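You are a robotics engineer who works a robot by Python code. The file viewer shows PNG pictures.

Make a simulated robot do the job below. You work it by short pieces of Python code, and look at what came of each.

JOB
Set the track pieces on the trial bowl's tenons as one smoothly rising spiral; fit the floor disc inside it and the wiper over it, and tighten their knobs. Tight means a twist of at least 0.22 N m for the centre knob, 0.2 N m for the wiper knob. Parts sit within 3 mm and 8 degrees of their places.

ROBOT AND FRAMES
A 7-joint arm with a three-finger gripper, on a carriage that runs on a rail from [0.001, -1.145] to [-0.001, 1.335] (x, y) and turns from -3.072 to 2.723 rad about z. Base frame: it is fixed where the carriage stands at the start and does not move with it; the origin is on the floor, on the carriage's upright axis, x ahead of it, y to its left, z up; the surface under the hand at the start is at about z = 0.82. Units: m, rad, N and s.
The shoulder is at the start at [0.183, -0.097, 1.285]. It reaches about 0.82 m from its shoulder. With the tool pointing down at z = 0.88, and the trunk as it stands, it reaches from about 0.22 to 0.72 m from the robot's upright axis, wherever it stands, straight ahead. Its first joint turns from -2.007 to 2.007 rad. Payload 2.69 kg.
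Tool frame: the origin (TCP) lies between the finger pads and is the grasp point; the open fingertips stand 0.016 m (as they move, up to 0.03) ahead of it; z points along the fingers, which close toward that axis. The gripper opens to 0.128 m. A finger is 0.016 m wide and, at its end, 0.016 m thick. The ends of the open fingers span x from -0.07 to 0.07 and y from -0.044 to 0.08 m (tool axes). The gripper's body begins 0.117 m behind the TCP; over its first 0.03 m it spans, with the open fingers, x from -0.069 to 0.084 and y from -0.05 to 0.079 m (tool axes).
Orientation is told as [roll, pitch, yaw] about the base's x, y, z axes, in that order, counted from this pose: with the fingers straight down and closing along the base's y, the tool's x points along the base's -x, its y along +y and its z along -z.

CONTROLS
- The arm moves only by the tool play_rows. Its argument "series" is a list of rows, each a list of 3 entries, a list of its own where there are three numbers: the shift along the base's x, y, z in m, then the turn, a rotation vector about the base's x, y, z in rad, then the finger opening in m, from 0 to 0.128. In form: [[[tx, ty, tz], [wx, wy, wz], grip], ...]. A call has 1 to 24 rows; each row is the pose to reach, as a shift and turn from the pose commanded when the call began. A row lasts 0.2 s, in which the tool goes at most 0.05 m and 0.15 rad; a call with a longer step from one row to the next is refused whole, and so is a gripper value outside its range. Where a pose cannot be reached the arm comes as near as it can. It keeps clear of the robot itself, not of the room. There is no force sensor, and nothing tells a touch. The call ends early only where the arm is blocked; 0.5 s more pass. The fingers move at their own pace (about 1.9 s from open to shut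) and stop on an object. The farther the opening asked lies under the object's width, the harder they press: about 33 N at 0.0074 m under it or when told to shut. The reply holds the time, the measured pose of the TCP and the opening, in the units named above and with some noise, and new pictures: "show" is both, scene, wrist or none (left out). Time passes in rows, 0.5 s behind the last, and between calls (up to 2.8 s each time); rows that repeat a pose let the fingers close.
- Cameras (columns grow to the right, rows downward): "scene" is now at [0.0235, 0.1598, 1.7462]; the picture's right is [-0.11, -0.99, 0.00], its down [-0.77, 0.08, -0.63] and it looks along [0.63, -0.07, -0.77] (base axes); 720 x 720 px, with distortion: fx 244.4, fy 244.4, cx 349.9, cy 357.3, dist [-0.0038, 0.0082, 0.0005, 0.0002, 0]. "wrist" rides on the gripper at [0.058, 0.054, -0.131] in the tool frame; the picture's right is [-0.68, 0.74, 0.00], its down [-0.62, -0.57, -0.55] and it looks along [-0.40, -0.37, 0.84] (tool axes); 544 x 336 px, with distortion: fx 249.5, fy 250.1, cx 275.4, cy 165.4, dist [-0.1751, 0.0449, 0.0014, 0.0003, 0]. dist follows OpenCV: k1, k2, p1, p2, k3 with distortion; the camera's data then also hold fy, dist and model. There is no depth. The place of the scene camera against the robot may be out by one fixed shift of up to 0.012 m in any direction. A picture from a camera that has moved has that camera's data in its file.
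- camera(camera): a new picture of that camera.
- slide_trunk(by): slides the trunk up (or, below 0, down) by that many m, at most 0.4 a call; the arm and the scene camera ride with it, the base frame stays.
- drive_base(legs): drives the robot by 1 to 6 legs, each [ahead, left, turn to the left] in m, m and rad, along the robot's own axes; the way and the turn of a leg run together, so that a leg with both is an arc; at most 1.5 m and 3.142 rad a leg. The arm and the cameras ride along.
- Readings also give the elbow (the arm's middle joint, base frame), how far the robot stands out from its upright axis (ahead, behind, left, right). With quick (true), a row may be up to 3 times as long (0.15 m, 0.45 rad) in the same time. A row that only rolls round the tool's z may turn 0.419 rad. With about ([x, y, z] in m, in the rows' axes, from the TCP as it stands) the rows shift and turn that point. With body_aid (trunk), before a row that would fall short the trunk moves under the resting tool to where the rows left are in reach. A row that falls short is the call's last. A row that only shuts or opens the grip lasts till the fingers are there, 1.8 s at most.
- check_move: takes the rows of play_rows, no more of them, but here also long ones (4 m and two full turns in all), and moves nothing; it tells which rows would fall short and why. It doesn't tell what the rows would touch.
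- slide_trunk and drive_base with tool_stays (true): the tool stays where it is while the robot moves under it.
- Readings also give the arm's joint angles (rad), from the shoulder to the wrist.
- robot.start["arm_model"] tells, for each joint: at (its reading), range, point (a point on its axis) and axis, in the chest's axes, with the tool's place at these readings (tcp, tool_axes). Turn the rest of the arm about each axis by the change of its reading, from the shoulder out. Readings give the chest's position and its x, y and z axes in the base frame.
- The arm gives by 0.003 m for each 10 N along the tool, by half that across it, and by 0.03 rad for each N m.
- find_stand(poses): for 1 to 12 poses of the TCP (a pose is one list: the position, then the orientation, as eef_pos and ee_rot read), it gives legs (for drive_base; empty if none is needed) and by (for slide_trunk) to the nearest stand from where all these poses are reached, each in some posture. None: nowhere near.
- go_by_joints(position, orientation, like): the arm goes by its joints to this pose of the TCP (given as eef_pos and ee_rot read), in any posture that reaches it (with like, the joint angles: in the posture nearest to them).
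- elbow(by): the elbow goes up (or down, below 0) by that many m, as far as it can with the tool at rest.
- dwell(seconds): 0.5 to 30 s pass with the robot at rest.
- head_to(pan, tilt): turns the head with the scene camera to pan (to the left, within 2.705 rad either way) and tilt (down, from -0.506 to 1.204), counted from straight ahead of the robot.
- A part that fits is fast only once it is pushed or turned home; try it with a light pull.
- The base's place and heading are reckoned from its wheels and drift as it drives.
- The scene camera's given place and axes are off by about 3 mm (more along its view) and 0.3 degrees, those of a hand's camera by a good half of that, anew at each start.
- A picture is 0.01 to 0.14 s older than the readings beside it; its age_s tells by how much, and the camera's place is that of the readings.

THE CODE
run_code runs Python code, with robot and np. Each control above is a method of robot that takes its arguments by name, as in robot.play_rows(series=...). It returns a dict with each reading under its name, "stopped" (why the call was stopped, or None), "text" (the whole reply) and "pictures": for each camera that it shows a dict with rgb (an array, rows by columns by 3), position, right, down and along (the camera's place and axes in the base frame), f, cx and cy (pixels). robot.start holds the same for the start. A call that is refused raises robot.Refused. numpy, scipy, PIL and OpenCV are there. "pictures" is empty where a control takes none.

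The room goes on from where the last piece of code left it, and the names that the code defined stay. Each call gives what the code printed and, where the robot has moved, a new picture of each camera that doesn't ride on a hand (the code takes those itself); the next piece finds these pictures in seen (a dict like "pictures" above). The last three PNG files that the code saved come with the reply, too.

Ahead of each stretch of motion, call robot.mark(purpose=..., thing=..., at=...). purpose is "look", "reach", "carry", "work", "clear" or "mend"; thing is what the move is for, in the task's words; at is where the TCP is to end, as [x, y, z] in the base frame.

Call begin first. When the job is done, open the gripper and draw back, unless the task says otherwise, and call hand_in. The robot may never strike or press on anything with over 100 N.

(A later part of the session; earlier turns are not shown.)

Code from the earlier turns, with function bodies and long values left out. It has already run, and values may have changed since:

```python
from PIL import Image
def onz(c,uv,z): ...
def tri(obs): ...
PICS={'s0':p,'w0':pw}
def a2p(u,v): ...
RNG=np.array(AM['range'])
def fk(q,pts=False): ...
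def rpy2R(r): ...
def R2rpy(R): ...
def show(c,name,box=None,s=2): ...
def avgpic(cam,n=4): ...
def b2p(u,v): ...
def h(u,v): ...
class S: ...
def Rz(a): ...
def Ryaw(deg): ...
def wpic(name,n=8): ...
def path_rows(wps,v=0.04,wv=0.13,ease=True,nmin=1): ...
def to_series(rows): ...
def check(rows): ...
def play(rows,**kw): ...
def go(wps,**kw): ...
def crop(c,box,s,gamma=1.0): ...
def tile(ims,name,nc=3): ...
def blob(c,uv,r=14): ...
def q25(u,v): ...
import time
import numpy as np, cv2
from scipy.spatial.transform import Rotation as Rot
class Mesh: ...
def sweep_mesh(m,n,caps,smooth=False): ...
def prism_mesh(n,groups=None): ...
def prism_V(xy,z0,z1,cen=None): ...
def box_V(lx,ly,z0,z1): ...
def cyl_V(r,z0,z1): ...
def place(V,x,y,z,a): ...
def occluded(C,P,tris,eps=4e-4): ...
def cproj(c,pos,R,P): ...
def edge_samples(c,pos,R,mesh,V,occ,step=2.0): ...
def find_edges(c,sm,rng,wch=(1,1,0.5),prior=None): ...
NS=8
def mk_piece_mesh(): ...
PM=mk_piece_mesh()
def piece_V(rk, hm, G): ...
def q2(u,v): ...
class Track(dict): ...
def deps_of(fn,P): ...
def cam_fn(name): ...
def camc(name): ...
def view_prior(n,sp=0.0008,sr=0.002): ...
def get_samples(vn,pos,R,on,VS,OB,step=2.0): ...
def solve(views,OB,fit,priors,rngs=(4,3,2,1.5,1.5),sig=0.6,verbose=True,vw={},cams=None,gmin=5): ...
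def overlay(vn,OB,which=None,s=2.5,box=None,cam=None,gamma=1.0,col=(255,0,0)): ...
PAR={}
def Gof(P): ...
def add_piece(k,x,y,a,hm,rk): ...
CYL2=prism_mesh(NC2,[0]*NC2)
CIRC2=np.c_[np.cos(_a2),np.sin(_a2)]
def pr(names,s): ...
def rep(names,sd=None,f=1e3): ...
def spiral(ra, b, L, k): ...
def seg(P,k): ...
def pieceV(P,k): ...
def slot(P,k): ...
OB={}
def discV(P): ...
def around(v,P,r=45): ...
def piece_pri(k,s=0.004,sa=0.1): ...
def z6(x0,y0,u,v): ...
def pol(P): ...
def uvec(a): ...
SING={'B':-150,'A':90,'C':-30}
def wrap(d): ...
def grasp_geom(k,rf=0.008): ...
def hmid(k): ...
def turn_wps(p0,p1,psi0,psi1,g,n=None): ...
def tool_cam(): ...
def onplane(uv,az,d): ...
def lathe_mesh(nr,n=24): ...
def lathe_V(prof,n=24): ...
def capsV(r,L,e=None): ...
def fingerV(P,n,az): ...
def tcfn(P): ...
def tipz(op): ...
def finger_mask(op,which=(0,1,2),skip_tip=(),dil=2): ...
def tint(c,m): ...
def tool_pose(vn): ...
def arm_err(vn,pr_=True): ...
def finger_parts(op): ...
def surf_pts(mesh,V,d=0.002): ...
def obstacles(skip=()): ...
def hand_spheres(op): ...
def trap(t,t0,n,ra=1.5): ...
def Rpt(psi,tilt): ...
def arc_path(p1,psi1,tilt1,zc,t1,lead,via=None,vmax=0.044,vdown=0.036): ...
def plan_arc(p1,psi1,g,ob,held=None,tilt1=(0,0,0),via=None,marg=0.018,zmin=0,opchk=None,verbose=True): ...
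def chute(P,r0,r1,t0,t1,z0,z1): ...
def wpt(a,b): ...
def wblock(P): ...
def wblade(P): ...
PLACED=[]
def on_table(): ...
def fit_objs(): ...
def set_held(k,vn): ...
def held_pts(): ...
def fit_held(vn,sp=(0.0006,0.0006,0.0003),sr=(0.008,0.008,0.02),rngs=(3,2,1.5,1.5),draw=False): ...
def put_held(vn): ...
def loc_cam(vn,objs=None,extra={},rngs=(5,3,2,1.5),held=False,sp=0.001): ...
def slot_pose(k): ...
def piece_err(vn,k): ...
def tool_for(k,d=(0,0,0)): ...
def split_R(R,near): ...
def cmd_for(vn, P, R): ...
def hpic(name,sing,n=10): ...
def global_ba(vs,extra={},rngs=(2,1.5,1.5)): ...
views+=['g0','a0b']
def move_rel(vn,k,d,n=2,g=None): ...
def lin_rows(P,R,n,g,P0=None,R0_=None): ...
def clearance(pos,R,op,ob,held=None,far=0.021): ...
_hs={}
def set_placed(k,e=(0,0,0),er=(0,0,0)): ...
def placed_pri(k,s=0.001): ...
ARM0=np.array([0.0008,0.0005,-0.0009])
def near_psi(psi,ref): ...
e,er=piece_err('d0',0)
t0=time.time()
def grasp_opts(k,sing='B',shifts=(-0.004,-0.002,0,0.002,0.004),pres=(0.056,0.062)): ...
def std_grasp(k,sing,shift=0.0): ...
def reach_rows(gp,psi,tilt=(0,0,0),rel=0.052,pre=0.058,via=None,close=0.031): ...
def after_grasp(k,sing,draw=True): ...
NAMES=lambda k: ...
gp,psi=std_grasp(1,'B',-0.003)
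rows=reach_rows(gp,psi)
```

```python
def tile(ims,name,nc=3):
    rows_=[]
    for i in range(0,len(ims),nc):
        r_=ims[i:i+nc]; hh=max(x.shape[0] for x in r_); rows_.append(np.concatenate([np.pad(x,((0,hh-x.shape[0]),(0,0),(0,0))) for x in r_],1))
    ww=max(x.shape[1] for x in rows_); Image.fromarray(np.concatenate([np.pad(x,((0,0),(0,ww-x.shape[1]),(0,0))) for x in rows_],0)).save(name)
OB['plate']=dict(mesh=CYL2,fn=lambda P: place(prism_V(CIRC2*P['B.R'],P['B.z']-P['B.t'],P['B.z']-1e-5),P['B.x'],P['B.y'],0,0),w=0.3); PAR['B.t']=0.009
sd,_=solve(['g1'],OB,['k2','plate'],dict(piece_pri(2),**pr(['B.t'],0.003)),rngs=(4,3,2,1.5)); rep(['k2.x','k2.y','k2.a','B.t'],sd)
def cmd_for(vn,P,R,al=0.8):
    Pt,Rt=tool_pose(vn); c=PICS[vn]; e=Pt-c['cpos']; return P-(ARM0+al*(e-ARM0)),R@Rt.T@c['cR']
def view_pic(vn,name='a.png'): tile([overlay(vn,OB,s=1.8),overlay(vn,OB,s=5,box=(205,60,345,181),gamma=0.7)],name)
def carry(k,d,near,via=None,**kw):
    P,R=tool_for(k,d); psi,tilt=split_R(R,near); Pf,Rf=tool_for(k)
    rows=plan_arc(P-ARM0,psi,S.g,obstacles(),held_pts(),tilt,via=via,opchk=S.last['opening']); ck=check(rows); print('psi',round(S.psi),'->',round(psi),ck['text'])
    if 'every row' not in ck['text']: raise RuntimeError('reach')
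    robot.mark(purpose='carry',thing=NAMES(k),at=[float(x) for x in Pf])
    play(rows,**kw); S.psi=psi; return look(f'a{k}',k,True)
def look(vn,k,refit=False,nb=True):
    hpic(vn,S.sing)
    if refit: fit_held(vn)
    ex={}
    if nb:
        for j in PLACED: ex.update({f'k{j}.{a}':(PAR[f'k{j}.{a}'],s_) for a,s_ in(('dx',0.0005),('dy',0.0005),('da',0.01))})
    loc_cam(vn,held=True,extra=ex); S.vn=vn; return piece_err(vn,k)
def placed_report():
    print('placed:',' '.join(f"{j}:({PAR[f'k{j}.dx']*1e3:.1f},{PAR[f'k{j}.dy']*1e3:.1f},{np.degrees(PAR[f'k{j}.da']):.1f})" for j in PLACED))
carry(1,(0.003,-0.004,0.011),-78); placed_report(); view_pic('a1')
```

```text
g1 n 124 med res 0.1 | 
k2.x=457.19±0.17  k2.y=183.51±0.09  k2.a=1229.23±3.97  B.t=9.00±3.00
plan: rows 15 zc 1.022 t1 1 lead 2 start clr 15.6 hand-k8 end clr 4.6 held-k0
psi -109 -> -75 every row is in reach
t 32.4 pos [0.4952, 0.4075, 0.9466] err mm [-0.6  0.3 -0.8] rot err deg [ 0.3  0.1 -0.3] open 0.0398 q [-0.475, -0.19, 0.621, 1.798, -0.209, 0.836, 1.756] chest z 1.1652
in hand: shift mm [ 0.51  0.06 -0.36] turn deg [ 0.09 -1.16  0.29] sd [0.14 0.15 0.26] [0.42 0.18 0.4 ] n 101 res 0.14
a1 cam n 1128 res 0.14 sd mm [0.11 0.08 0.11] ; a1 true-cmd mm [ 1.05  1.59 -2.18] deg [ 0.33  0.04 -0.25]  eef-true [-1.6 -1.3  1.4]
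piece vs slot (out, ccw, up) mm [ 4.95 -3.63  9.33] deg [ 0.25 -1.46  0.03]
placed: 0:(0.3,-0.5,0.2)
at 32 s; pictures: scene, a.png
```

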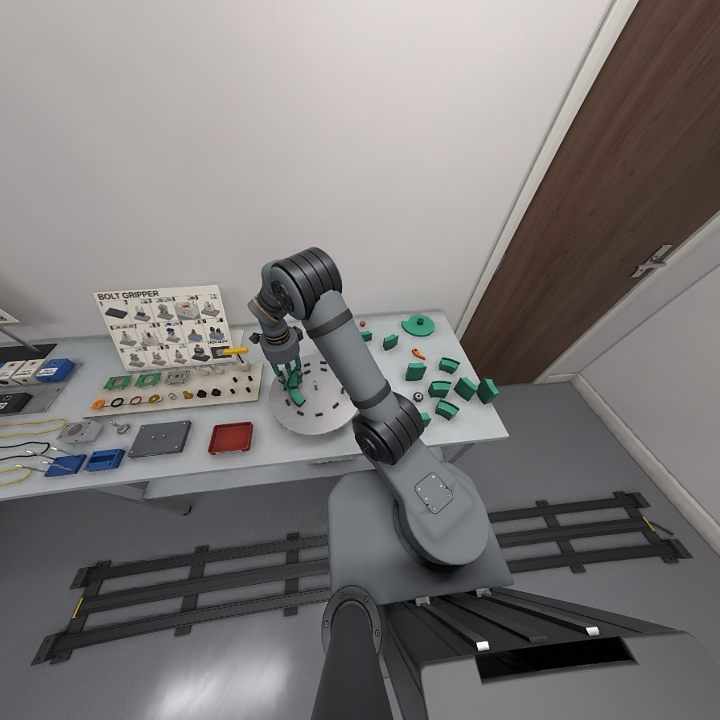

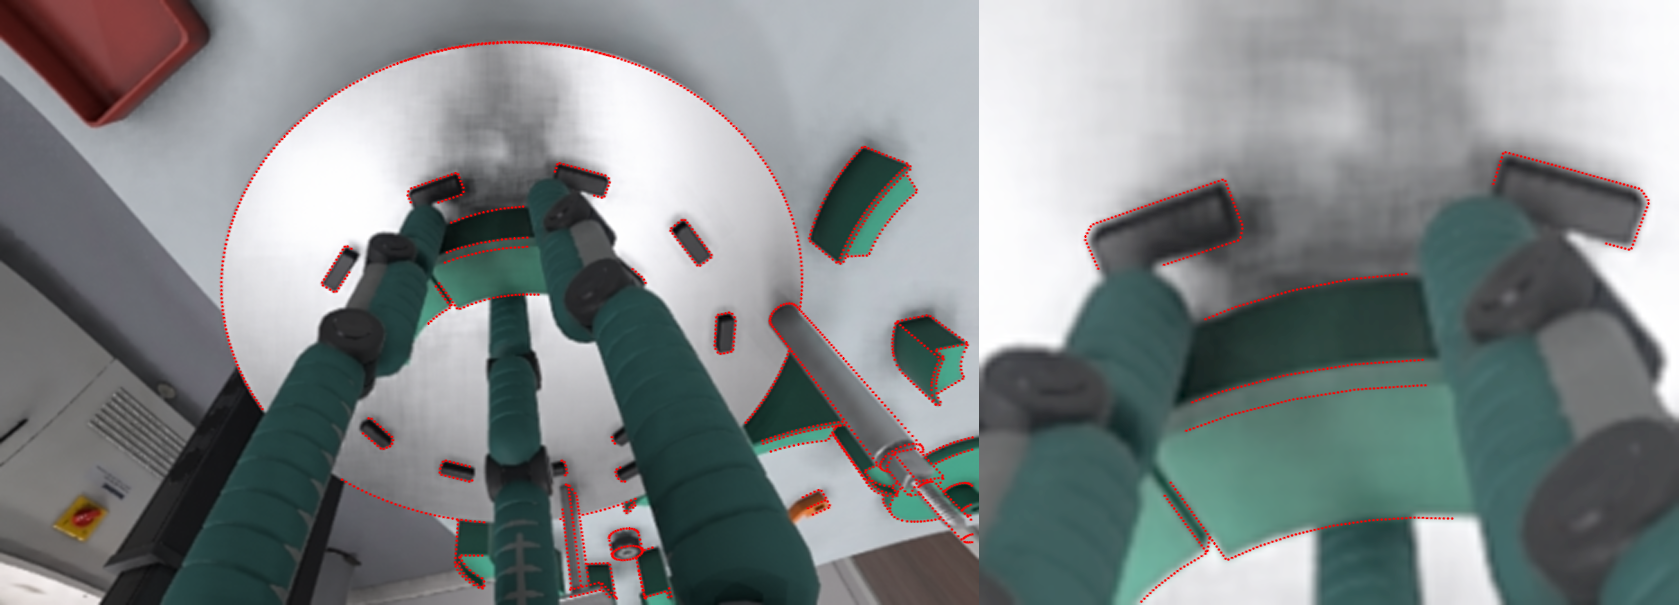

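```python
src=open('vlib2.py').read()
src=src.replace("if OB[o].get('views') is None or v in OB[o]['views']","if vis(OB[o],v)").replace("if OB[o].get('views') is None or vn in OB[o]['views']","if vis(OB[o],vn)")
src+='''
def vis(o,v):
    if o.get('views') is not None: return v in o['views']
    if 'since' in o: return list(PICS).index(v)>=o['since']
    return True
'''
open('vlib2.py','w').write(src); exec(src)
CEN=np.pad(np.ones((120,130),bool),((80,136),(210,204)))
PICS['g1']['mask']=PICS['g1']['mask']|CEN
views+=['g1','a1']
global_ba(views,extra=dict(pr(['P.x','P.y','P.r'],0.002)))
fit_held('a1'); piece_err('a1',1)
play(move_rel('a1',1,(0,0,0.0088),2)); look('b1',1); placed_report()
```

```text
w0 n 360 med res 0.1 | w1 n 488 med res 0.12 | w2 n 564 med res 0.11 | v1 n 899 med res 0.1 | v2 n 1329 med res 0.09 | v3 n 1314 med res 0.11 | v4 n 1436 med res 0.12 | h0 n 880 med res 0.1 | g0 n 627 med res 0.08 | a0b n 919 med res 0.13 | g1 n 1235 med res 0.09 | a1 n 1131 med res 0.12 | 
T.l=21.27±0.11  T.w=7.61±0.07  T.h=6.05±0.12  B.x=466.18±0.53  B.y=331.49±0.51  B.z=898.11±1.47  B.R=155.18±0.17  S.ra=68.02±0.11  S.p=30.98±0.07  S.L=59.99±0.07  S.a0=2442.14±2.97  zt=819.43±1.47  bias=-149.99±10.67  mw.0=0.92±0.46  mw.1=0.87±0.87  mw.2=0.11±1.26  mw.3=-0.77±0.65  mw.4=1.38±0.88  mw.5=-1.98±1.06  G.w=29.56±0.04  G.lh=8.95±0.04  G.rise=4.21±0.01  G.h0=11.94±0.08  G.gap=1.21±0.06  G.lt=3.49±0.03  D.x=807.78±0.53  D.y=-140.94±0.51  D.r=52.12±0.12  D.h=11.82±0.17  D.hr=13.90±0.12  D.hh=33.41±0.24  D.a=1225.48±4.89
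in hand: shift mm [-0.07  0.1  -0.25] turn deg [-0.   -0.22  0.16] sd [0.15 0.15 0.25] [0.42 0.18 0.4 ] n 100 res 0.11
piece vs slot (out, ccw, up) mm [ 4.95 -3.48  9.3 ] deg [ 0.24 -1.69  0.23]
t 33.3 pos [0.4921, 0.4049, 0.9456] err mm [ 1.  -0.4 -0.9] rot err deg [ 0.  -0.2  0. ] open 0.0398 q [-0.489, -0.187, 0.627, 1.791, -0.253, 0.867, 1.785] chest z 1.1652
b1 cam n 1188 res 0.12 sd mm [0.11 0.07 0.1 ] ; b1 true-cmd mm [ 1.91  0.87 -1.78] deg [ 0.11 -0.2  -0.04]  eef-true [-0.9 -1.3  0.9]
piece vs slot (out, ccw, up) mm [-0.41 -1.18  9.01] deg [-0.29  0.13  0.22]
placed: 0:(0.4,-0.5,0.3)
at 33 s; pictures: scene
```

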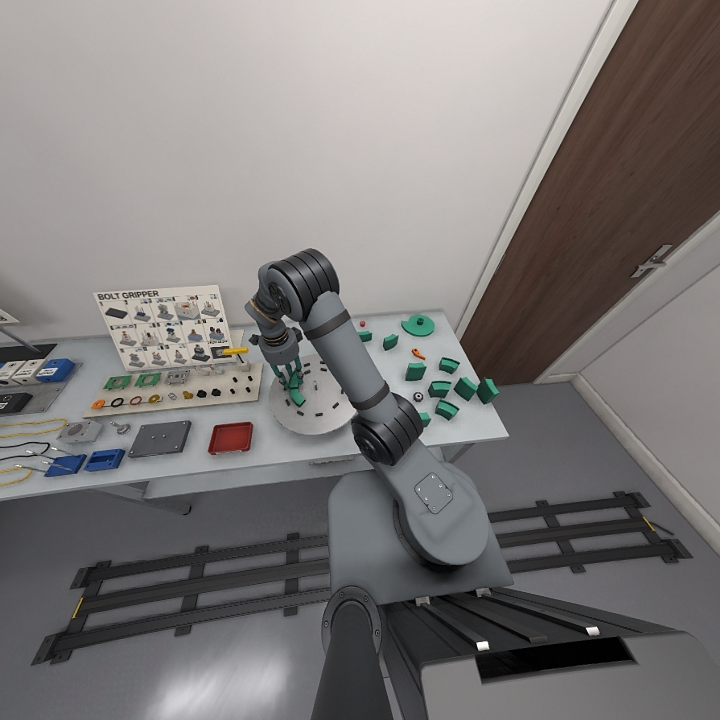

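```python
def refit(vn,sz=0.0001):
    S.Hp,S.HR=S.Hp0.copy(),S.HR0.copy(); fit_held(vn,sp=(0.0006,0.0006,sz),sr=(0.006,0.02,0.02))
def look(vn,k,rf=False,nb=True,sz=0.0001):
    hpic(vn,S.sing)
    if rf: refit(vn,sz)
    ex={}
    if nb:
        for j in PLACED: ex.update({f'k{j}.{a}':(PAR[f'k{j}.{a}'],s_) for a,s_ in(('dx',0.0005),('dy',0.0005),('da',0.01))})
    loc_cam(vn,held=True,extra=ex); S.vn=vn; return piece_err(vn,k)
refit('b1'); piece_err('b1',1)
def insert_rows(vn,k,tgt=(0,0),push=0.001,al=0.85):
    e,_=piece_err(vn,k); P1,R1=cmd_for(vn,*tool_for(k,(tgt[0],tgt[1],min(e[2],0.0082))),al=1.0); P2,R2=cmd_for(vn,*tool_for(k,(tgt[0],tgt[1],-push)),al=al)
    return lin_rows(P1,R1,1,S.g)+lin_rows(P2,R2,3,S.g,P1,R1)
play(insert_rows('b1',1,(0.0002,-0.0001))); look('c1',1,True); placed_report(); view_pic('c1')
```

```text
in hand: shift mm [ 0.69  0.08 -0.05] turn deg [ 0.03 -1.35  0.32] sd [0.08 0.21 0.1 ] [0.33 0.2  0.39] n 95 res 0.15
piece vs slot (out, ccw, up) mm [-0.15 -1.26  9.57] deg [-0.35  0.17  0.09]
piece vs slot (out, ccw, up) mm [-0.15 -1.26  9.57] deg [-0.35  0.17  0.09]
t 34.3 pos [0.4911, 0.4067, 0.9364] err mm [0.6 0.8 0.6] rot err deg [-0.1 -0.1  0.1] open 0.0398 q [-0.49, -0.187, 0.653, 1.791, -0.243, 0.841, 1.792] chest z 1.1653
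in hand: shift mm [ 0.81 -0.32 -0.04] turn deg [-0.03 -1.54  0.26] sd [0.09 0.14 0.1 ] [0.33 0.21 0.37] n 98 res 0.12
c1 cam n 1136 res 0.13 sd mm [0.1  0.07 0.1 ] ; c1 true-cmd mm [ 1.49  1.61 -0.3 ] deg [-0.18 -0.19  0.01]  eef-true [-0.9 -0.8  0.9]
piece vs slot (out, ccw, up) mm [ 0.82 -0.04  0.39] deg [-0.16  0.08 -0.  ]
placed: 0:(0.6,-0.0,0.4)
at 34 s; pictures: scene, a.png
```

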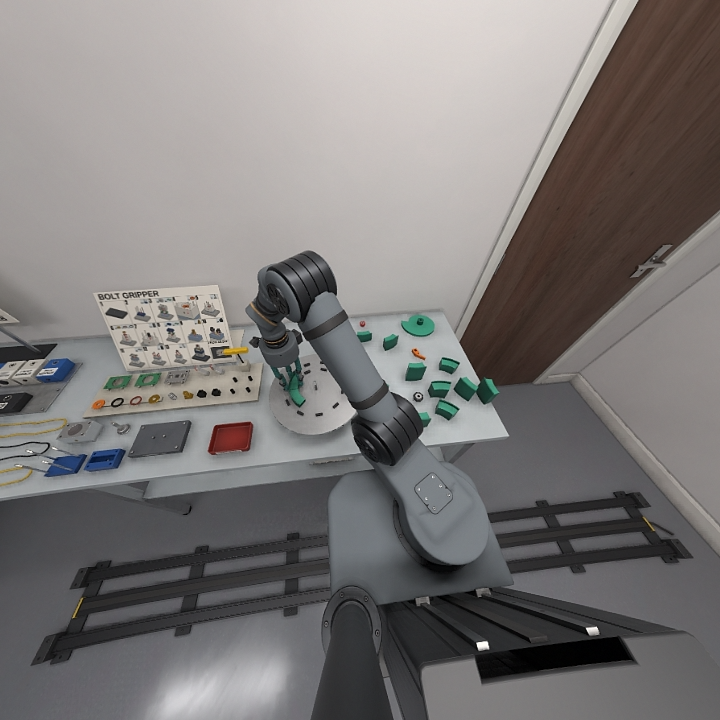

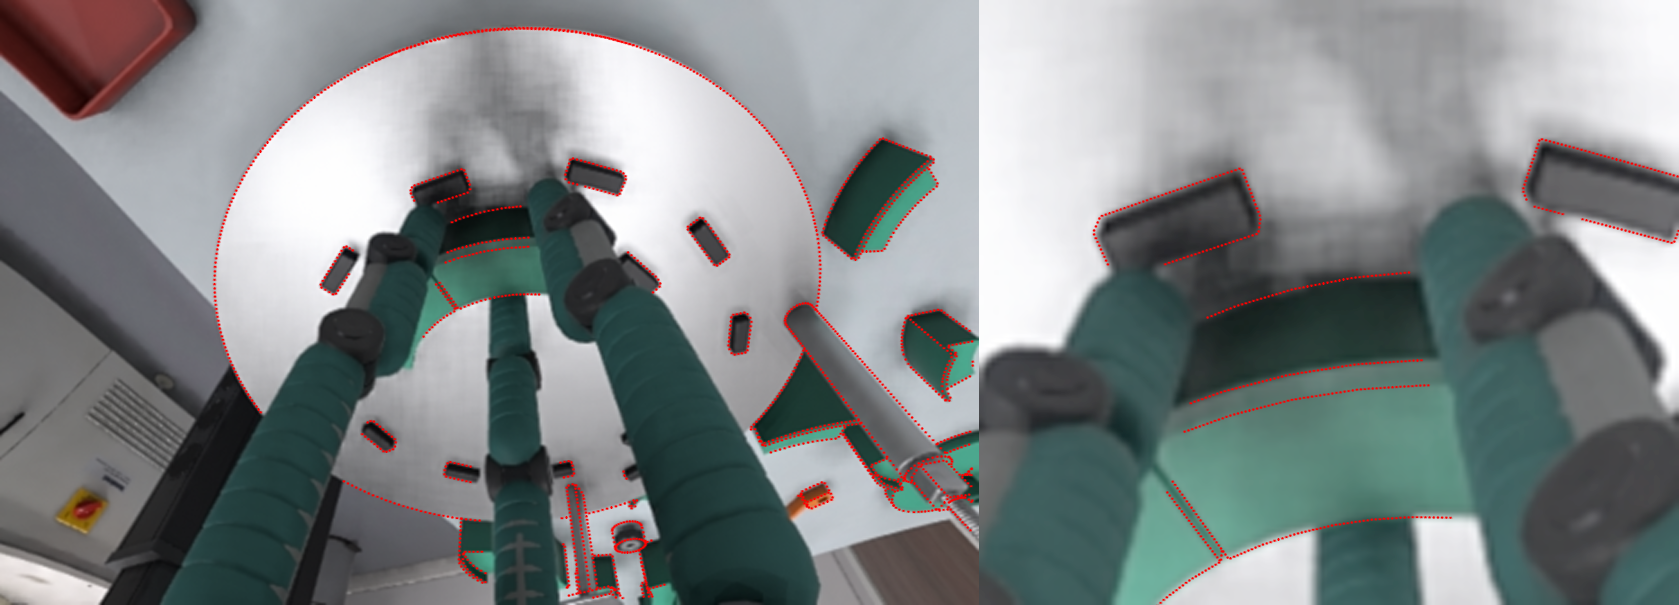

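```python
cg=camc('g1'); 
for uv in[(152,440),(158,400),(150,375)]:
    P=onz(cg,q2(*uv),PAR['zt'])[0]; print(pol(P))
show(crop(PICS['g1'],(0,150,150,320),6,0.55),'a.png',s=1)
OB['drum']=dict(mesh=CYL2,fn=lambda P: place(prism_V(CIRC2*0.11,P['zt'],P['B.z']-P['B.t']),P['B.x'],P['B.y'],0,0))
def end_pinch(k,org,a,s_lo,s_hi,zc,sing,tilt_deg=0.,roll_deg=0.,rf=0.008):
    """fingers on the two end faces, s from the inner corner; third finger on the concave side. zc: tip height over org"""
    V=place(pieceV(PAR,k),*org,a); cs=[]
    for i0,s,sg in((0,s_lo,1),(NS*6,s_hi,-1)):
        d=V[i0+1]-V[i0]; d/=np.linalg.norm(d); n=sg*np.array([-d[1],d[0],0]); cs.append(V[i0]+d*s+n*rf)
    m=(cs[0]+cs[1])/2; L=cs[0]-cs[1]; rho=np.linalg.norm(L)/np.sqrt(3); t=L/np.linalg.norm(L); u=np.array([t[1],-t[0],0])
    psi=np.degrees(np.arctan2(u[1],u[0]))+SING[sing]; tv=-t*np.radians(tilt_deg)+u*np.radians(roll_deg); R=Rpt(psi,tv)
    op=2*(rho-rf); Rr=Rot.from_rotvec(tv).as_matrix()
    P=m+[0,0,zc+0.006]+Rr@(-0.5*rho*u+np.array([0,0,tipz(op)+0.001-0.006]))
    return P,wrap(psi),tv,op,u
ob=obstacles(skip=('k2',)); ob2=obstacles()
org=(PAR['k2.x'],PAR['k2.y'],PAR['zt'])
def tips(P,R,op): return np.array([P+R@np.array([(op/2+0.008)*np.cos(a),(op/2+0.008)*np.sin(a),tipz(op)+0.001]) for a in np.radians([90,210,330])])
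for tl,zc in((6,0.009),(8,0.0105),(10,0.012)):
    for sl,sh in((0.005,0.005),(0.007,0.005),(0.007,0.007),(0.009,0.006)):
        P,psi,tv,op,u=end_pinch(2,org,PAR['k2.a'],sl,sh,zc,'C',tl,0); R=Rpt(psi,tv)
        print(tl,sl,sh,P,round(psi,1),round(op,4),R[:,2].round(2),[(round(x[0]*1e3,1),str(x[1])) for x in(clearance(P,R,op,ob),clearance(P,R,op+0.012,ob))],((tips(P,R,op)[:,2]-PAR['zt'])*1e3).round(1))
```

```text
r 115.9 ang -110.4 h -78.7
r 111.5 ang -92.6 h -78.7
r 107.1 ang -84.2 h -78.7
6 0.005 0.005 [0.4462 0.1463 0.8572] 43.5 0.0593 [ 0.03  0.1  -0.99] [(1.7, 'hand-plate'), (-1.0, 'hand-plate')] [9.  9.  3.1]
6 0.007 0.005 [0.4455 0.1473 0.8571] 41.8 0.06 [ 0.03  0.1  -0.99] [(-0.3, 'hand-plate'), (-3.1, 'hand-plate')] [9.  9.  3.1]
6 0.007 0.007 [0.4467 0.1477 0.8571] 43.4 0.061 [ 0.03  0.1  -0.99] [(-0.1, 'hand-plate'), (-2.8, 'hand-plate')] [9. 9. 3.]
6 0.009 0.006 [0.4454 0.1485 0.8571] 41.0 0.0613 [ 0.03  0.1  -0.99] [(-2.0, 'hand-plate'), (-4.6, 'hand-plate')] [9. 9. 3.]
8 0.005 0.005 [0.446  0.1455 0.8579] 43.5 0.0593 [ 0.04  0.13 -0.99] [(3.2, 'hand-plate'), (0.6, 'hand-plate')] [10.6 10.6  2.7]
8 0.007 0.005 [0.4453 0.1466 0.8579] 41.8 0.06 [ 0.04  0.13 -0.99] [(1.1, 'hand-plate'), (-1.6, 'hand-plate')] [10.6 10.6  2.6]
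8 0.007 0.007 [0.4465 0.1469 0.8578] 43.4 0.061 [ 0.04  0.13 -0.99] [(1.3, 'hand-plate'), (-1.2, 'hand-plate')] [10.6 10.6  2.5]
8 0.009 0.006 [0.4452 0.1477 0.8578] 41.0 0.0613 [ 0.05  0.13 -0.99] [(-0.7, 'hand-plate'), (-3.4, 'hand-plate')] [10.6 10.6  2.5]
10 0.005 0.005 [0.4458 0.1448 0.8586] 43.5 0.0593 [ 0.05  0.17 -0.98] [(4.9, 'hand-plate'), (2.5, 'hand-plate')] [12.1 12.1  2.3]
10 0.007 0.005 [0.445  0.1458 0.8586] 41.8 0.06 [ 0.05  0.16 -0.98] [(2.9, 'hand-plate'), (0.3, 'hand-plate')] [12.1 12.1  2.2]
10 0.007 0.007 [0.4462 0.1462 0.8585] 43.4 0.061 [ 0.05  0.17 -0.98] [(3.1, 'hand-plate'), (0.6, 'hand-plate')] [12.1 12.1  2.1]
10 0.009 0.006 [0.4449 0.147  0.8585] 41.0 0.0613 [ 0.06  0.16 -0.98] [(1.0, 'hand-plate'), (-1.6, 'hand-plate')] [12.1 12.1  2. ]
at 34 s; pictures: a.png
```

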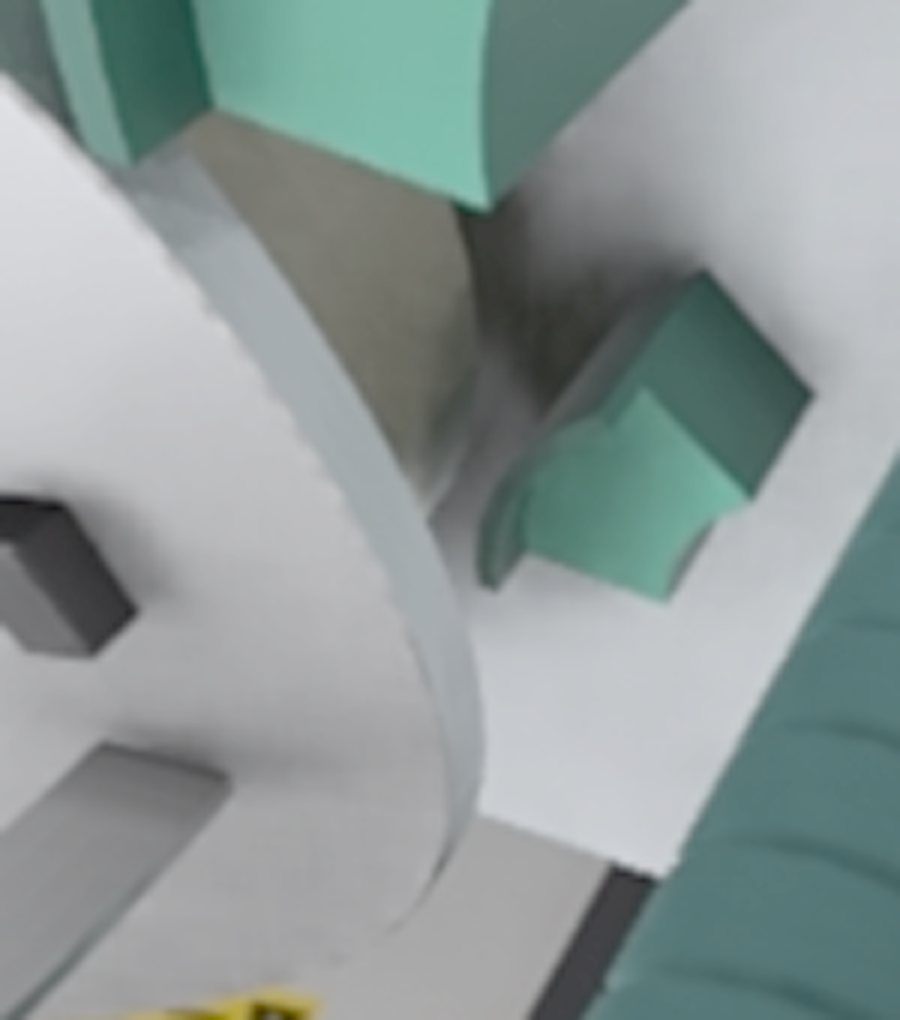

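```python
def finish(k):
    e,er=piece_err(S.vn,k); set_placed(k,e,er); S.psi=split_R(S.R,S.psi)[0]
finish(1)
PP,ppsi,ptv,pop,pu=end_pinch(2,org,PAR['k2.a'],0.0055,0.0055,0.0125,'C',9,-2); PR=Rpt(ppsi,ptv)
ob=obstacles(skip=('k2',)); print(PP,ppsi,pop,clearance(PP,PR,pop,ob),clearance(PP-0.002*pu,PR,pop+0.012,ob),((tips(PP,PR,pop+0.012)[:,2]-PAR['zt'])*1e3).round(1),tips(PP,PR,pop))
pre=PP-0.022*pu+[0,0,0.006]
rows=reach_rows(pre,ppsi,ptv,pre=round(pop+0.012,4),close=None); ck=check(rows); print(ck['text']); print({k:v for k,v in ck.items() if k!='text'})
print(np.array([list(r[0])+[r[2]] for r in rows]).round(3).T)
```

```text
piece vs slot (out, ccw, up) mm [ 0.82 -0.04  0.39] deg [-0.16  0.08 -0.  ]
[0.4452 0.1457 0.8595] 43.44377317368088 0.05969036376321972 (0.003639491987144282, 'hand-plate') (0.0031475129104351204, 'hand-plate') [12.5 15.1  3.5] [[0.4215 0.1774 0.8309]
 [0.4843 0.1586 0.8331]
 [0.4371 0.1142 0.8231]]
plan: rows 23 zc 1.041 t1 1 lead 5 start clr -0.2 hand-t11 end clr 12.3 hand-k4
every row is in reach
{'stopped': None, 'every row is in reach': '', 'pictures': {}}
[[0.49  0.49  0.489 0.486 0.483 0.48  0.476 0.473 0.469 0.466 0.462 0.459 0.455 0.452 0.449 0.445 0.442 0.439 0.438 0.438 0.438 0.438 0.438 0.438]
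 [0.406 0.406 0.4   0.384 0.365 0.347 0.328 0.31  0.291 0.273 0.254 0.236 0.217 0.199 0.18  0.162 0.143 0.128 0.124 0.124 0.124 0.124 0.124 0.124]
 [0.936 0.951 0.989 1.026 1.041 1.041 1.041 1.041 1.041 1.041 1.041 1.041 1.041 1.041 1.041 1.041 1.041 1.033 1.008 0.973 0.938 0.903 0.876 0.866]
 [0.052 0.052 0.072 0.072 0.072 0.072 0.072 0.072 0.072 0.072 0.072 0.072 0.072 0.072 0.072 0.072 0.072 0.072 0.072 0.072 0.072 0.072 0.072 0.072]]
at 34 s; pictures: scene
```

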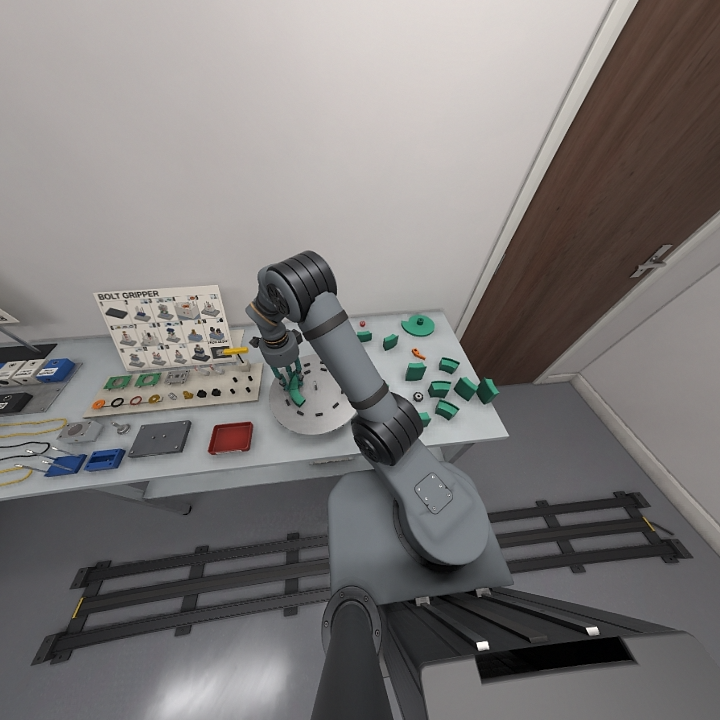

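```python
def jac(q):
    P,R=fk(q); J=np.zeros((6,7))
    for i in range(7):
        d=np.array(q,float); d[i]+=1e-5; P2,R2=fk(d); J[:3,i]=(P2-P)/1e-5; J[3:,i]=Rot.from_matrix(R2@R.T).as_rotvec()/1e-5
    return P,R,J
def ik_path(rows,q=None,chest=None):
    q=np.array(S.last['joint angles'] if q is None else q,float); ch=np.array(S.last['chest position'] if chest is None else chest); out=[]
    for Pt,Rt,g in rows:
        for it in range(12):
            P,R,J=jac(q); e=np.r_[Pt-ch-P,Rot.from_matrix(Rt@R.T).as_rotvec()]
            if np.linalg.norm(e)<1e-4: break
            dq=J.T@np.linalg.solve(J@J.T+1e-5*np.eye(6),e); q=np.clip(q+dq*min(1,0.3/np.abs(dq).max()),RNG[:,0],RNG[:,1])
        out.append(np.r_[q,np.linalg.norm(e)])
    return np.array(out)
print(ik_path(rows).round(2)[::2])
for o_ in(0.046,0.048,0.052): print(o_,clearance(tool_pose('c1')[0],S.R,o_,obstacles(skip=('k1','plate'))))
```

```text
[[-0.49 -0.19  0.65  1.8  -0.23  0.84  1.78  0.  ]
 [-0.47 -0.19  0.53  1.76 -0.28  1.02  1.68  0.  ]
 [-0.39 -0.24  0.35  1.82 -0.31  1.14  1.34  0.  ]
 [-0.29 -0.29  0.26  1.96 -0.27  1.05  1.04  0.  ]
 [-0.19 -0.35  0.18  2.08 -0.23  0.98  0.73  0.  ]
 [-0.07 -0.41  0.11  2.18 -0.19  0.92  0.4   0.  ]
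 [ 0.06 -0.48  0.05  2.25 -0.14  0.88  0.05  0.  ]
 [ 0.2  -0.55  0.01  2.31 -0.1   0.85 -0.31  0.  ]
 [ 0.35 -0.62 -0.02  2.35 -0.05  0.83 -0.68  0.  ]
 [ 0.44 -0.66  0.06  2.44  0.07  0.63 -0.89  0.  ]
 [ 0.52 -0.78  0.32  2.51  0.48  0.26 -1.08  0.  ]
 [ 0.89 -1.28  0.64  2.31  0.98  0.14 -1.41  0.  ]]
0.046 (7.628198920906631e-05, 'hand-t10')
0.048 (1.6612376427319053e-06, 'hand-t10')
0.052 (-0.0007888198776506991, 'hand-t11')
at 34 s; pictures: none, as the robot has not moved
```

```python
def bend(q): return np.degrees(2*np.arcsin(np.sin(np.radians(60))*np.sin(q[5]/2)))
qb=np.array(S.last['joint angles'])
def sim_to(P,R,ch,q0=qb,P0=None):
    P0=S.pos; pts=[P0,np.r_[P0[:2],1.04],np.r_[P[:2],1.04],P]; rr=[]
    rv=Rot.from_matrix(R@S.R.T).as_rotvec()
    for i in range(3):
        for f in np.linspace(0.15,1,7): rr.append((pts[i]+(pts[i+1]-pts[i])*f,Rot.from_rotvec(rv*(0 if i==0 else f if i==1 else 1)).as_matrix()@S.R,0))
    return ik_path([(S.pos,S.R,0)]*2+rr,q0,[0.0004,0.103,ch])
tg={'pinch':(PP,PR),'k2':(np.array([0.424,0.129,0.859]),Ryaw(0))}
for k in(3,4,7,9,11,13,10): tg[f'k{k}']=(std_grasp(k,'B')[0],Ryaw(-30))
for k in(3,6,7,13): tg[f's{k}']=(slot_pose(k)[0]+[0,0,max(0.04,hmid(k)+0.01)],Ryaw(-30))
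for ch in(1.165,1.12,1.08,1.05):
    print(ch,' '.join(f"{n}:{bend(o[-1]):.0f}/{o[:,3].max():.2f}/{o[:,7].max()*1e3:.0f}" for n,o in((n,sim_to(P,R,ch)) for n,(P,R) in tg.items())))
s_=seen['scene']
for z in(1.0,1.03,1.06): print(z,onz(s_,[(345,474),(330,490),(430,468)],z).round(3).tolist())
```

```text
1.165 pinch:6/2.48/0 k2:-4/2.57/21 k3:86/1.80/2 k4:8/2.32/0 k7:-0/2.57/5 k9:2/2.57/155 k11:5/2.57/124 k13:28/2.28/0 k10:15/2.27/0 s3:39/1.84/0 s6:21/2.51/0 s7:23/2.47/0 s13:51/1.80/0
1.12 pinch:8/2.49/0 k2:7/2.57/23 k3:89/1.75/18 k4:18/2.32/0 k7:12/2.56/0 k9:14/2.57/118 k11:16/2.57/163 k13:36/2.15/0 k10:25/2.26/0 s3:47/1.79/0 s6:34/2.44/0 s7:35/2.40/0 s13:59/1.75/0
1.08 pinch:14/2.50/0 k2:18/2.56/0 k3:95/1.68/38 k4:27/2.29/0 k7:23/2.52/0 k9:24/2.57/100 k11:27/2.57/156 k13:44/2.02/0 k10:34/2.22/0 s3:55/1.72/0 s6:45/2.35/0 s7:46/2.32/0 s13:67/1.68/0
1.05 pinch:22/2.49/0 k2:28/2.52/0 k3:91/1.62/65 k4:34/2.25/0 k7:32/2.47/0 k9:33/2.57/105 k11:36/2.57/158 k13:50/1.91/0 k10:41/2.17/0 s3:61/1.65/0 s6:53/2.27/0 s7:54/2.24/0 s13:74/1.62/0
1.0 [[0.172, 0.257, 1.0], [0.143, 0.293, 1.0], [0.164, 0.058, 1.0]]
1.03 [[0.165, 0.257, 1.03], [0.137, 0.292, 1.03], [0.157, 0.068, 1.03]]
1.06 [[0.158, 0.258, 1.06], [0.131, 0.29, 1.06], [0.15, 0.078, 1.06]]
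at 34 s; pictures: none, as the robot has not moved
```

```python
def end_pinch_out(k,org,a,s,zc,sing,rf=0.008):
    V=place(pieceV(PAR,k),*org,a); cs=[]
    for i0,sg in((0,1),(NS*6,-1)):
        d=V[i0+1]-V[i0]; r0=seg(PAR,k)[3]-0.015; d/=np.linalg.norm(d); n=sg*np.array([-d[1],d[0],0]); cs.append(V[i0]+d*(s+sg*0.0016)+n*rf)
    m=(cs[0]+cs[1])/2; L=cs[0]-cs[1]; rho=np.linalg.norm(L)/np.sqrt(3); t=L/np.linalg.norm(L); u=np.array([t[1],-t[0],0])
    psi=np.degrees(np.arctan2(u[1],u[0]))+SING[sing]+180; op=2*(rho-rf)
    return m+0.5*rho*u+[0,0,zc+tipz(op)+0.001],wrap(psi),op,u
ob=obstacles(skip=('k5','t5','plate')); sp,sR=slot_pose(5); pts5=surf_pts(PM,pieceV(PAR,5),0.002)
for s in(0.019,0.021,0.023):
    P,psi,op,u=end_pinch_out(5,(PAR['k5.x'],PAR['k5.y'],PAR['zt']),PAR['k5.a'],s,0.013,'B')
    Pf,psif,_,uf=end_pinch_out(5,sp,slot(PAR,5)[3],s,0.013,'B')
    print(s,P,round(psi),round(op,4),'pick',min(clearance(P+[0,0,z],Ryaw(psi),op+0.014,ob) for z in np.arange(0,0.1,0.005)),round(psif),
      [ (lambda x:(round(x[0]*1e3,1),str(x[1])))(min(clearance(Pf+[0,0,z]-uf*d,Ryaw(psif),op+do,ob) for z in np.arange(0,0.1,0.005))) for d,do in((0,0),(0.005,0),(0,0.01))])
for d in(0,0.003,0.004,0.005):
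    print(d,min(ob[0].query(pts5@sR.T+sp-uf*d+[0,0,z],distance_upper_bound=0.02)[0].min() for z in np.arange(0.01,0.09,0.004)))
sd,_=solve(['v3','v4','a0b','a1','c1'],OB,['chute','chlip'],pr(['C.r0','C.r1','C.t0','C.l','C.h','C.th','C.lh'],0.001),rngs=(2,1.5,1.2)); rep(['C.r0','C.r1','C.t0','C.l','C.h','C.th','C.lh'],sd)
tile([overlay('v3',OB,s=8,box=(115,45,205,115)),overlay('v4',OB,s=8,box=(180,185,270,255))],'a.png')
```

```text
0.019 [0.7282 0.125  0.8626] -146 0.0713 pick (0.021, 'hand-') -71 [(5.9, 'hand-chlip'), (0.9, 'hand-chlip'), (8.7, 'hand-t6')]
0.021 [0.7259 0.1249 0.8624] -146 0.0728 pick (0.021, 'hand-') -71 [(8.8, 'hand-chlip'), (3.9, 'hand-chlip'), (9.0, 'hand-t6')]
0.023 [0.7237 0.1247 0.8623] -146 0.0743 pick (0.021, 'hand-') -71 [(11.4, 'hand-t6'), (6.9, 'hand-chlip'), (9.4, 'hand-t6')]
0 0.0011656618430878872
0.003 0.004049224823373725
0.004 0.005014342545662861
0.005 0.005983973828941452
v3 n 126 med res 0.25 | v4 n 81 med res 0.22 | a0b n 25 med res 0.14 | a1 n 8 med res 0.24 | c1 n 13 med res 0.14 | 
C.r0=102.94±0.12  C.r1=133.98±0.19  C.t0=1.29±0.20  C.l=51.51±0.29  C.h=78.13±0.29  C.th=2.85±0.31  C.lh=6.05±0.39
at 34 s; pictures: a.png
```

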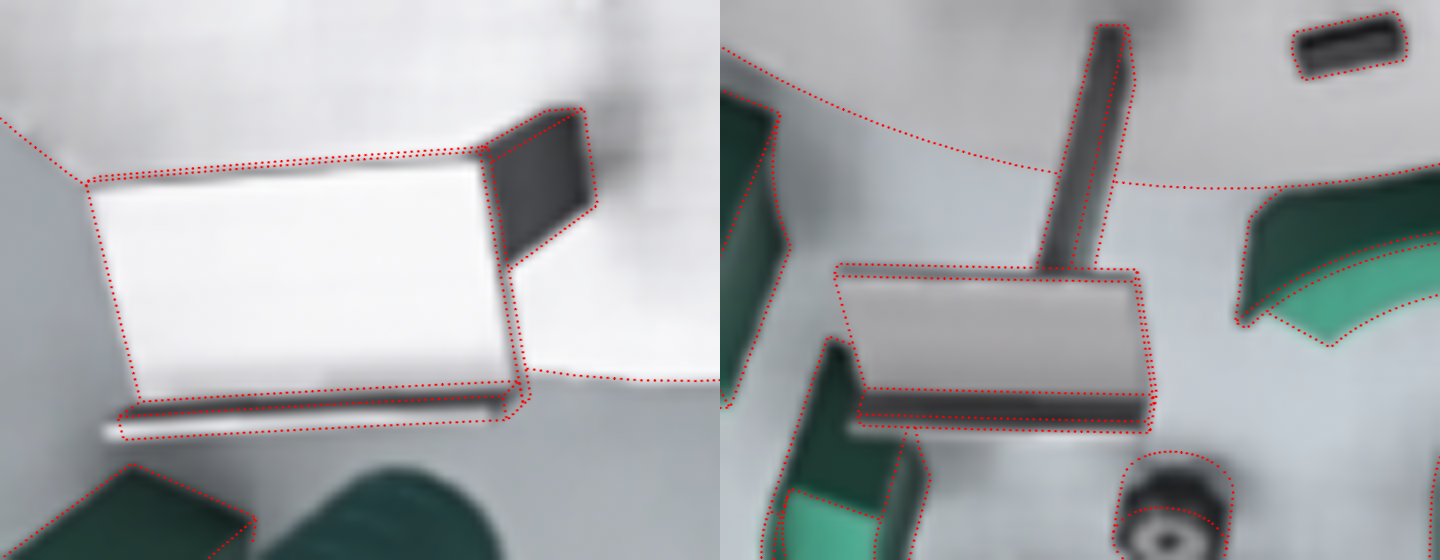

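```python
PAR['C.lh']=0.009; PAR['C.h']=0.0775
P5,psi5,op5,u5=end_pinch_out(5,(PAR['k5.x'],PAR['k5.y'],PAR['zt']),PAR['k5.a'],0.022,0.013,'B')
rows=reach_rows(P5,psi5,rel=0.047,pre=round(op5+0.014,4),close=round(op5-0.011,4),via=(0.58,0.2)); ck=check(rows); print(ck['text'])
print(np.array([list(r[0])+[r[2]] for r in rows]).round(3).T); print(ik_path(rows).round(2)[::3])
```

```text
plan: rows 17 zc 1.026 t1 2 lead 2 start clr 2.2 hand-t11 end clr 6.2 hand-k5
every row is in reach
[[0.49  0.49  0.49  0.491 0.497 0.508 0.52  0.535 0.552 0.573 0.598 0.627 0.66  0.695 0.72  0.724 0.724 0.724 0.724]
 [0.406 0.406 0.406 0.402 0.378 0.342 0.307 0.272 0.239 0.208 0.18  0.157 0.139 0.128 0.125 0.124 0.124 0.124 0.124]
 [0.936 0.948 0.98  1.012 1.026 1.026 1.026 1.026 1.026 1.026 1.025 1.011 0.984 0.953 0.923 0.892 0.87  0.863 0.863]
 [0.047 0.047 0.088 0.088 0.088 0.088 0.088 0.088 0.088 0.088 0.088 0.088 0.088 0.088 0.088 0.088 0.088 0.088 0.062]]
[[-0.49 -0.19  0.65  1.8  -0.23  0.84  1.78  0.  ]
 [-0.48 -0.18  0.5   1.71 -0.32  1.13  1.7   0.  ]
 [-0.36 -0.09  0.4   1.81 -0.31  1.11  1.8   0.  ]
 [-0.23  0.03  0.45  1.72 -0.32  1.15  1.88  0.  ]
 [-0.14  0.11  0.77  1.31 -0.35  1.25  2.03  0.  ]
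 [-0.1   0.09  1.21  0.79 -0.38  1.36  2.18  0.  ]
 [-0.1   0.09  1.27  0.78 -0.36  1.29  2.2   0.  ]]
at 34 s; pictures: scene
```

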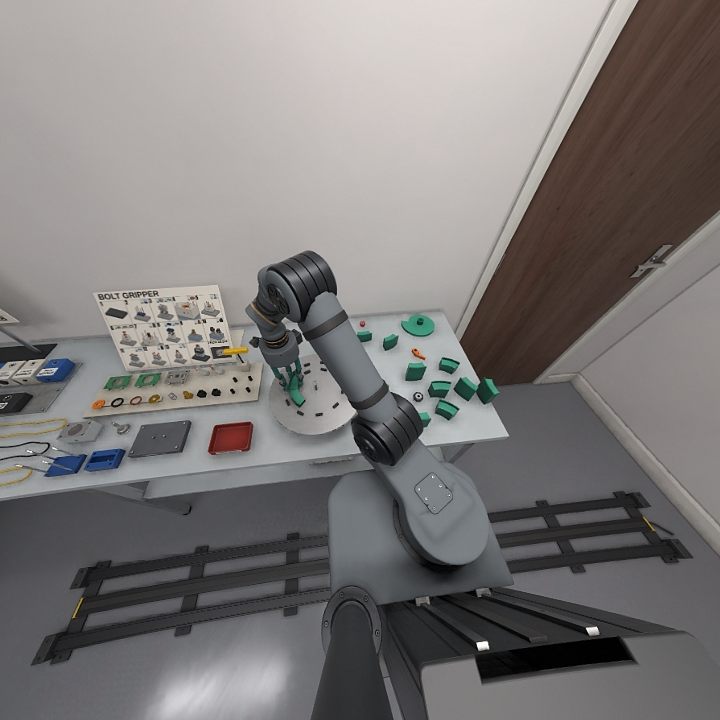

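```python
rows=rows[:-1]+[rows[-2]]+rows[-1:]
robot.mark(purpose='reach',thing=NAMES(5),at=[float(x) for x in P5])
play(rows); S.psi=psi5
def after_grasp(k,sing,vn=None):
    vn=vn or f'g{k}'; c=hpic(vn,sing); Pg=piece_pri(k,0.002,0.04); old=[PAR[f'k{k}.{a}'] for a in'xya']
    loc_cam(vn,objs=[o for o in fit_objs() if o!=f'k{k}'])
    sd,st_=solve([vn],OB,[f'k{k}'],Pg,rngs=(4,3,2,1.5),verbose=False,gmin=2,sig=0.45)
    print('piece moved',np.round([(PAR[f'k{k}.{a}']-o_)*1e3 for a,o_ in zip('xy',old)],2),round(np.degrees(PAR[f'k{k}.a']-old[2]),2),'sd',np.round([sd[x]*1e3 for x in Pg],2),np.round(st_[(vn,f'k{k}')],2))
    view_pic(vn); set_held(k,vn); S.sing=sing
after_grasp(5,'P')
```

```text
t 39.5 pos [0.7243, 0.1254, 0.8638] err mm [0.3 1.1 0.5] rot err deg [ 0.   0.  -0.1] open 0.0715 q [-0.113, 0.103, 1.271, 0.77, -0.363, 1.297, 2.199] chest z 1.1652
g5 cam n 997 res 0.11 sd mm [0.07 0.11 0.08] ; g5 true-cmd mm [ 1.93  2.79 -2.27] deg [ 0.02 -0.09 -0.13]  eef-true [-1.6 -1.7  2.8]
piece moved [-0.85  1.84] -1.7 sd [0.03 0.09 1.85] [230.     0.12 146.52 208.8 ]
at 40 s; pictures: scene, a.png
```

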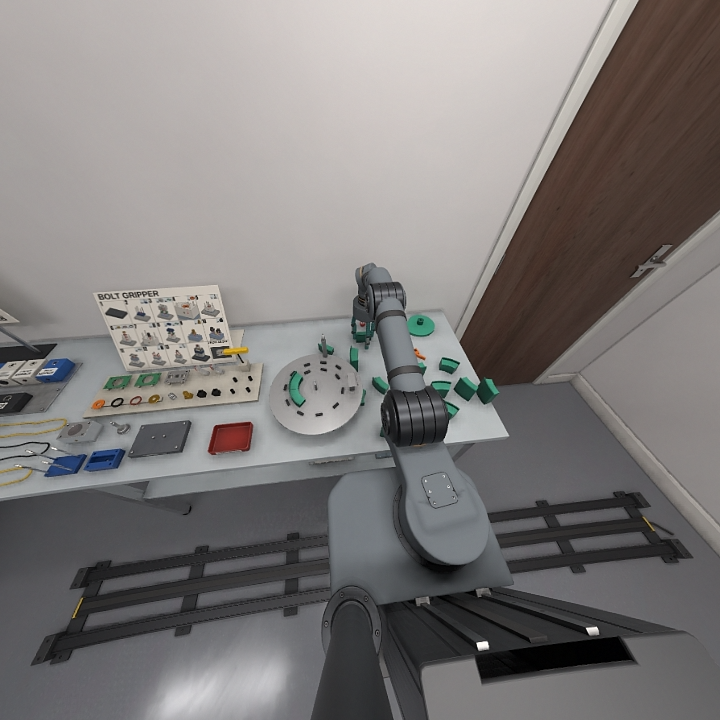

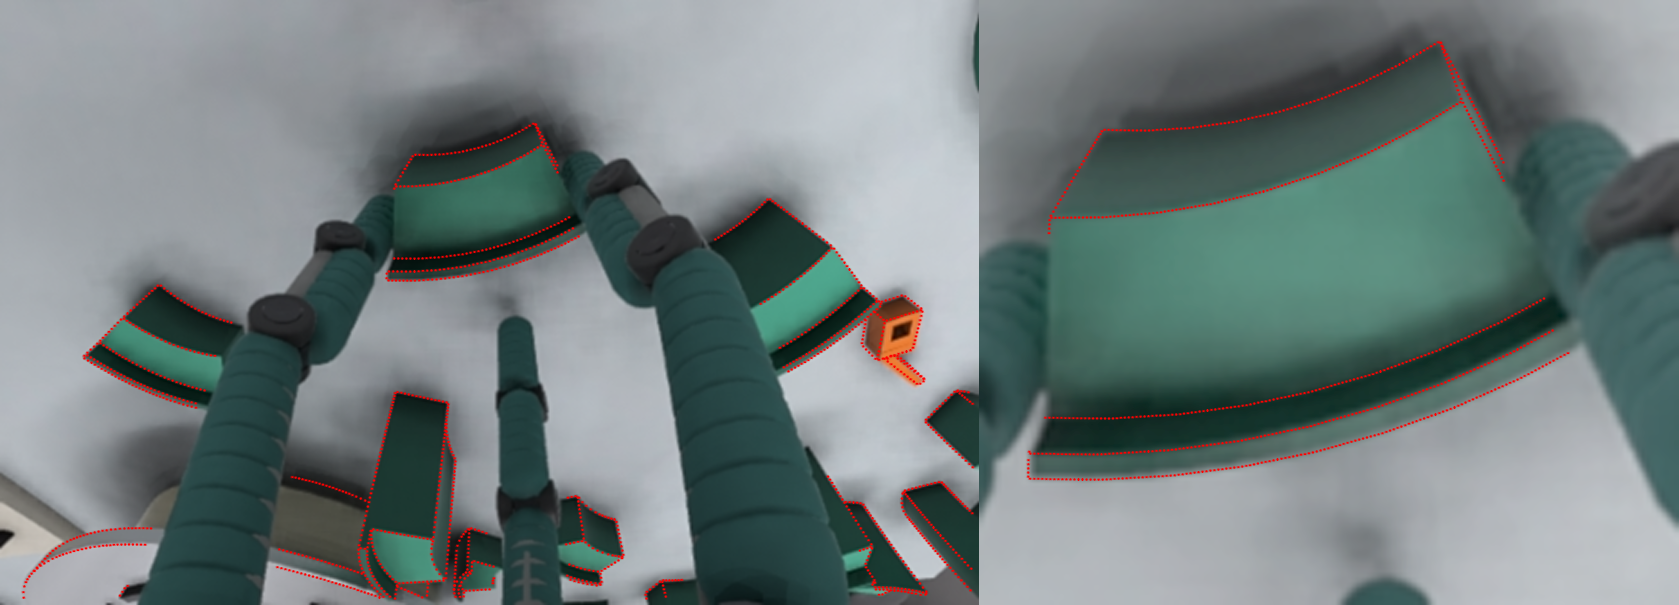

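```python
carry(5,(-0.005,0,0.096),-70,via=(0.58,0.17)); placed_report(); view_pic('a5')
```

```text
plan: rows 13 zc 1.037 t1 1 lead 0 start clr 21.0 hand- end clr 20.0 held-chute
psi -146 -> -69 every row is in reach
t 42.5 pos [0.4434, 0.2306, 1.035] err mm [-2.4  1.3 -1.6] rot err deg [-0.  -0.3  0.2] open 0.0715 q [-0.223, -0.162, 0.066, 2.255, -0.253, 0.951, 1.342] chest z 1.1643
in hand: shift mm [ 0.07  0.14 -0.07] turn deg [-0.17 -0.09 -0.02] sd [0.05 0.08 0.09] [0.23 0.12 0.11] n 261 res 0.1
a5 cam n 1155 res 0.11 sd mm [0.17 0.13 0.16] ; a5 true-cmd mm [ 0.56  2.51 -2.14] deg [-0.03 -0.27  0.19]  eef-true [-3.  -1.2  0.6]
piece vs slot (out, ccw, up) mm [-6.84 -0.42 94.69] deg [ 0.1  -0.06  0.17]
placed: 0:(0.6,-0.0,0.4) 1:(0.8,-0.0,-0.0)
at 43 s; pictures: scene, a.png
```

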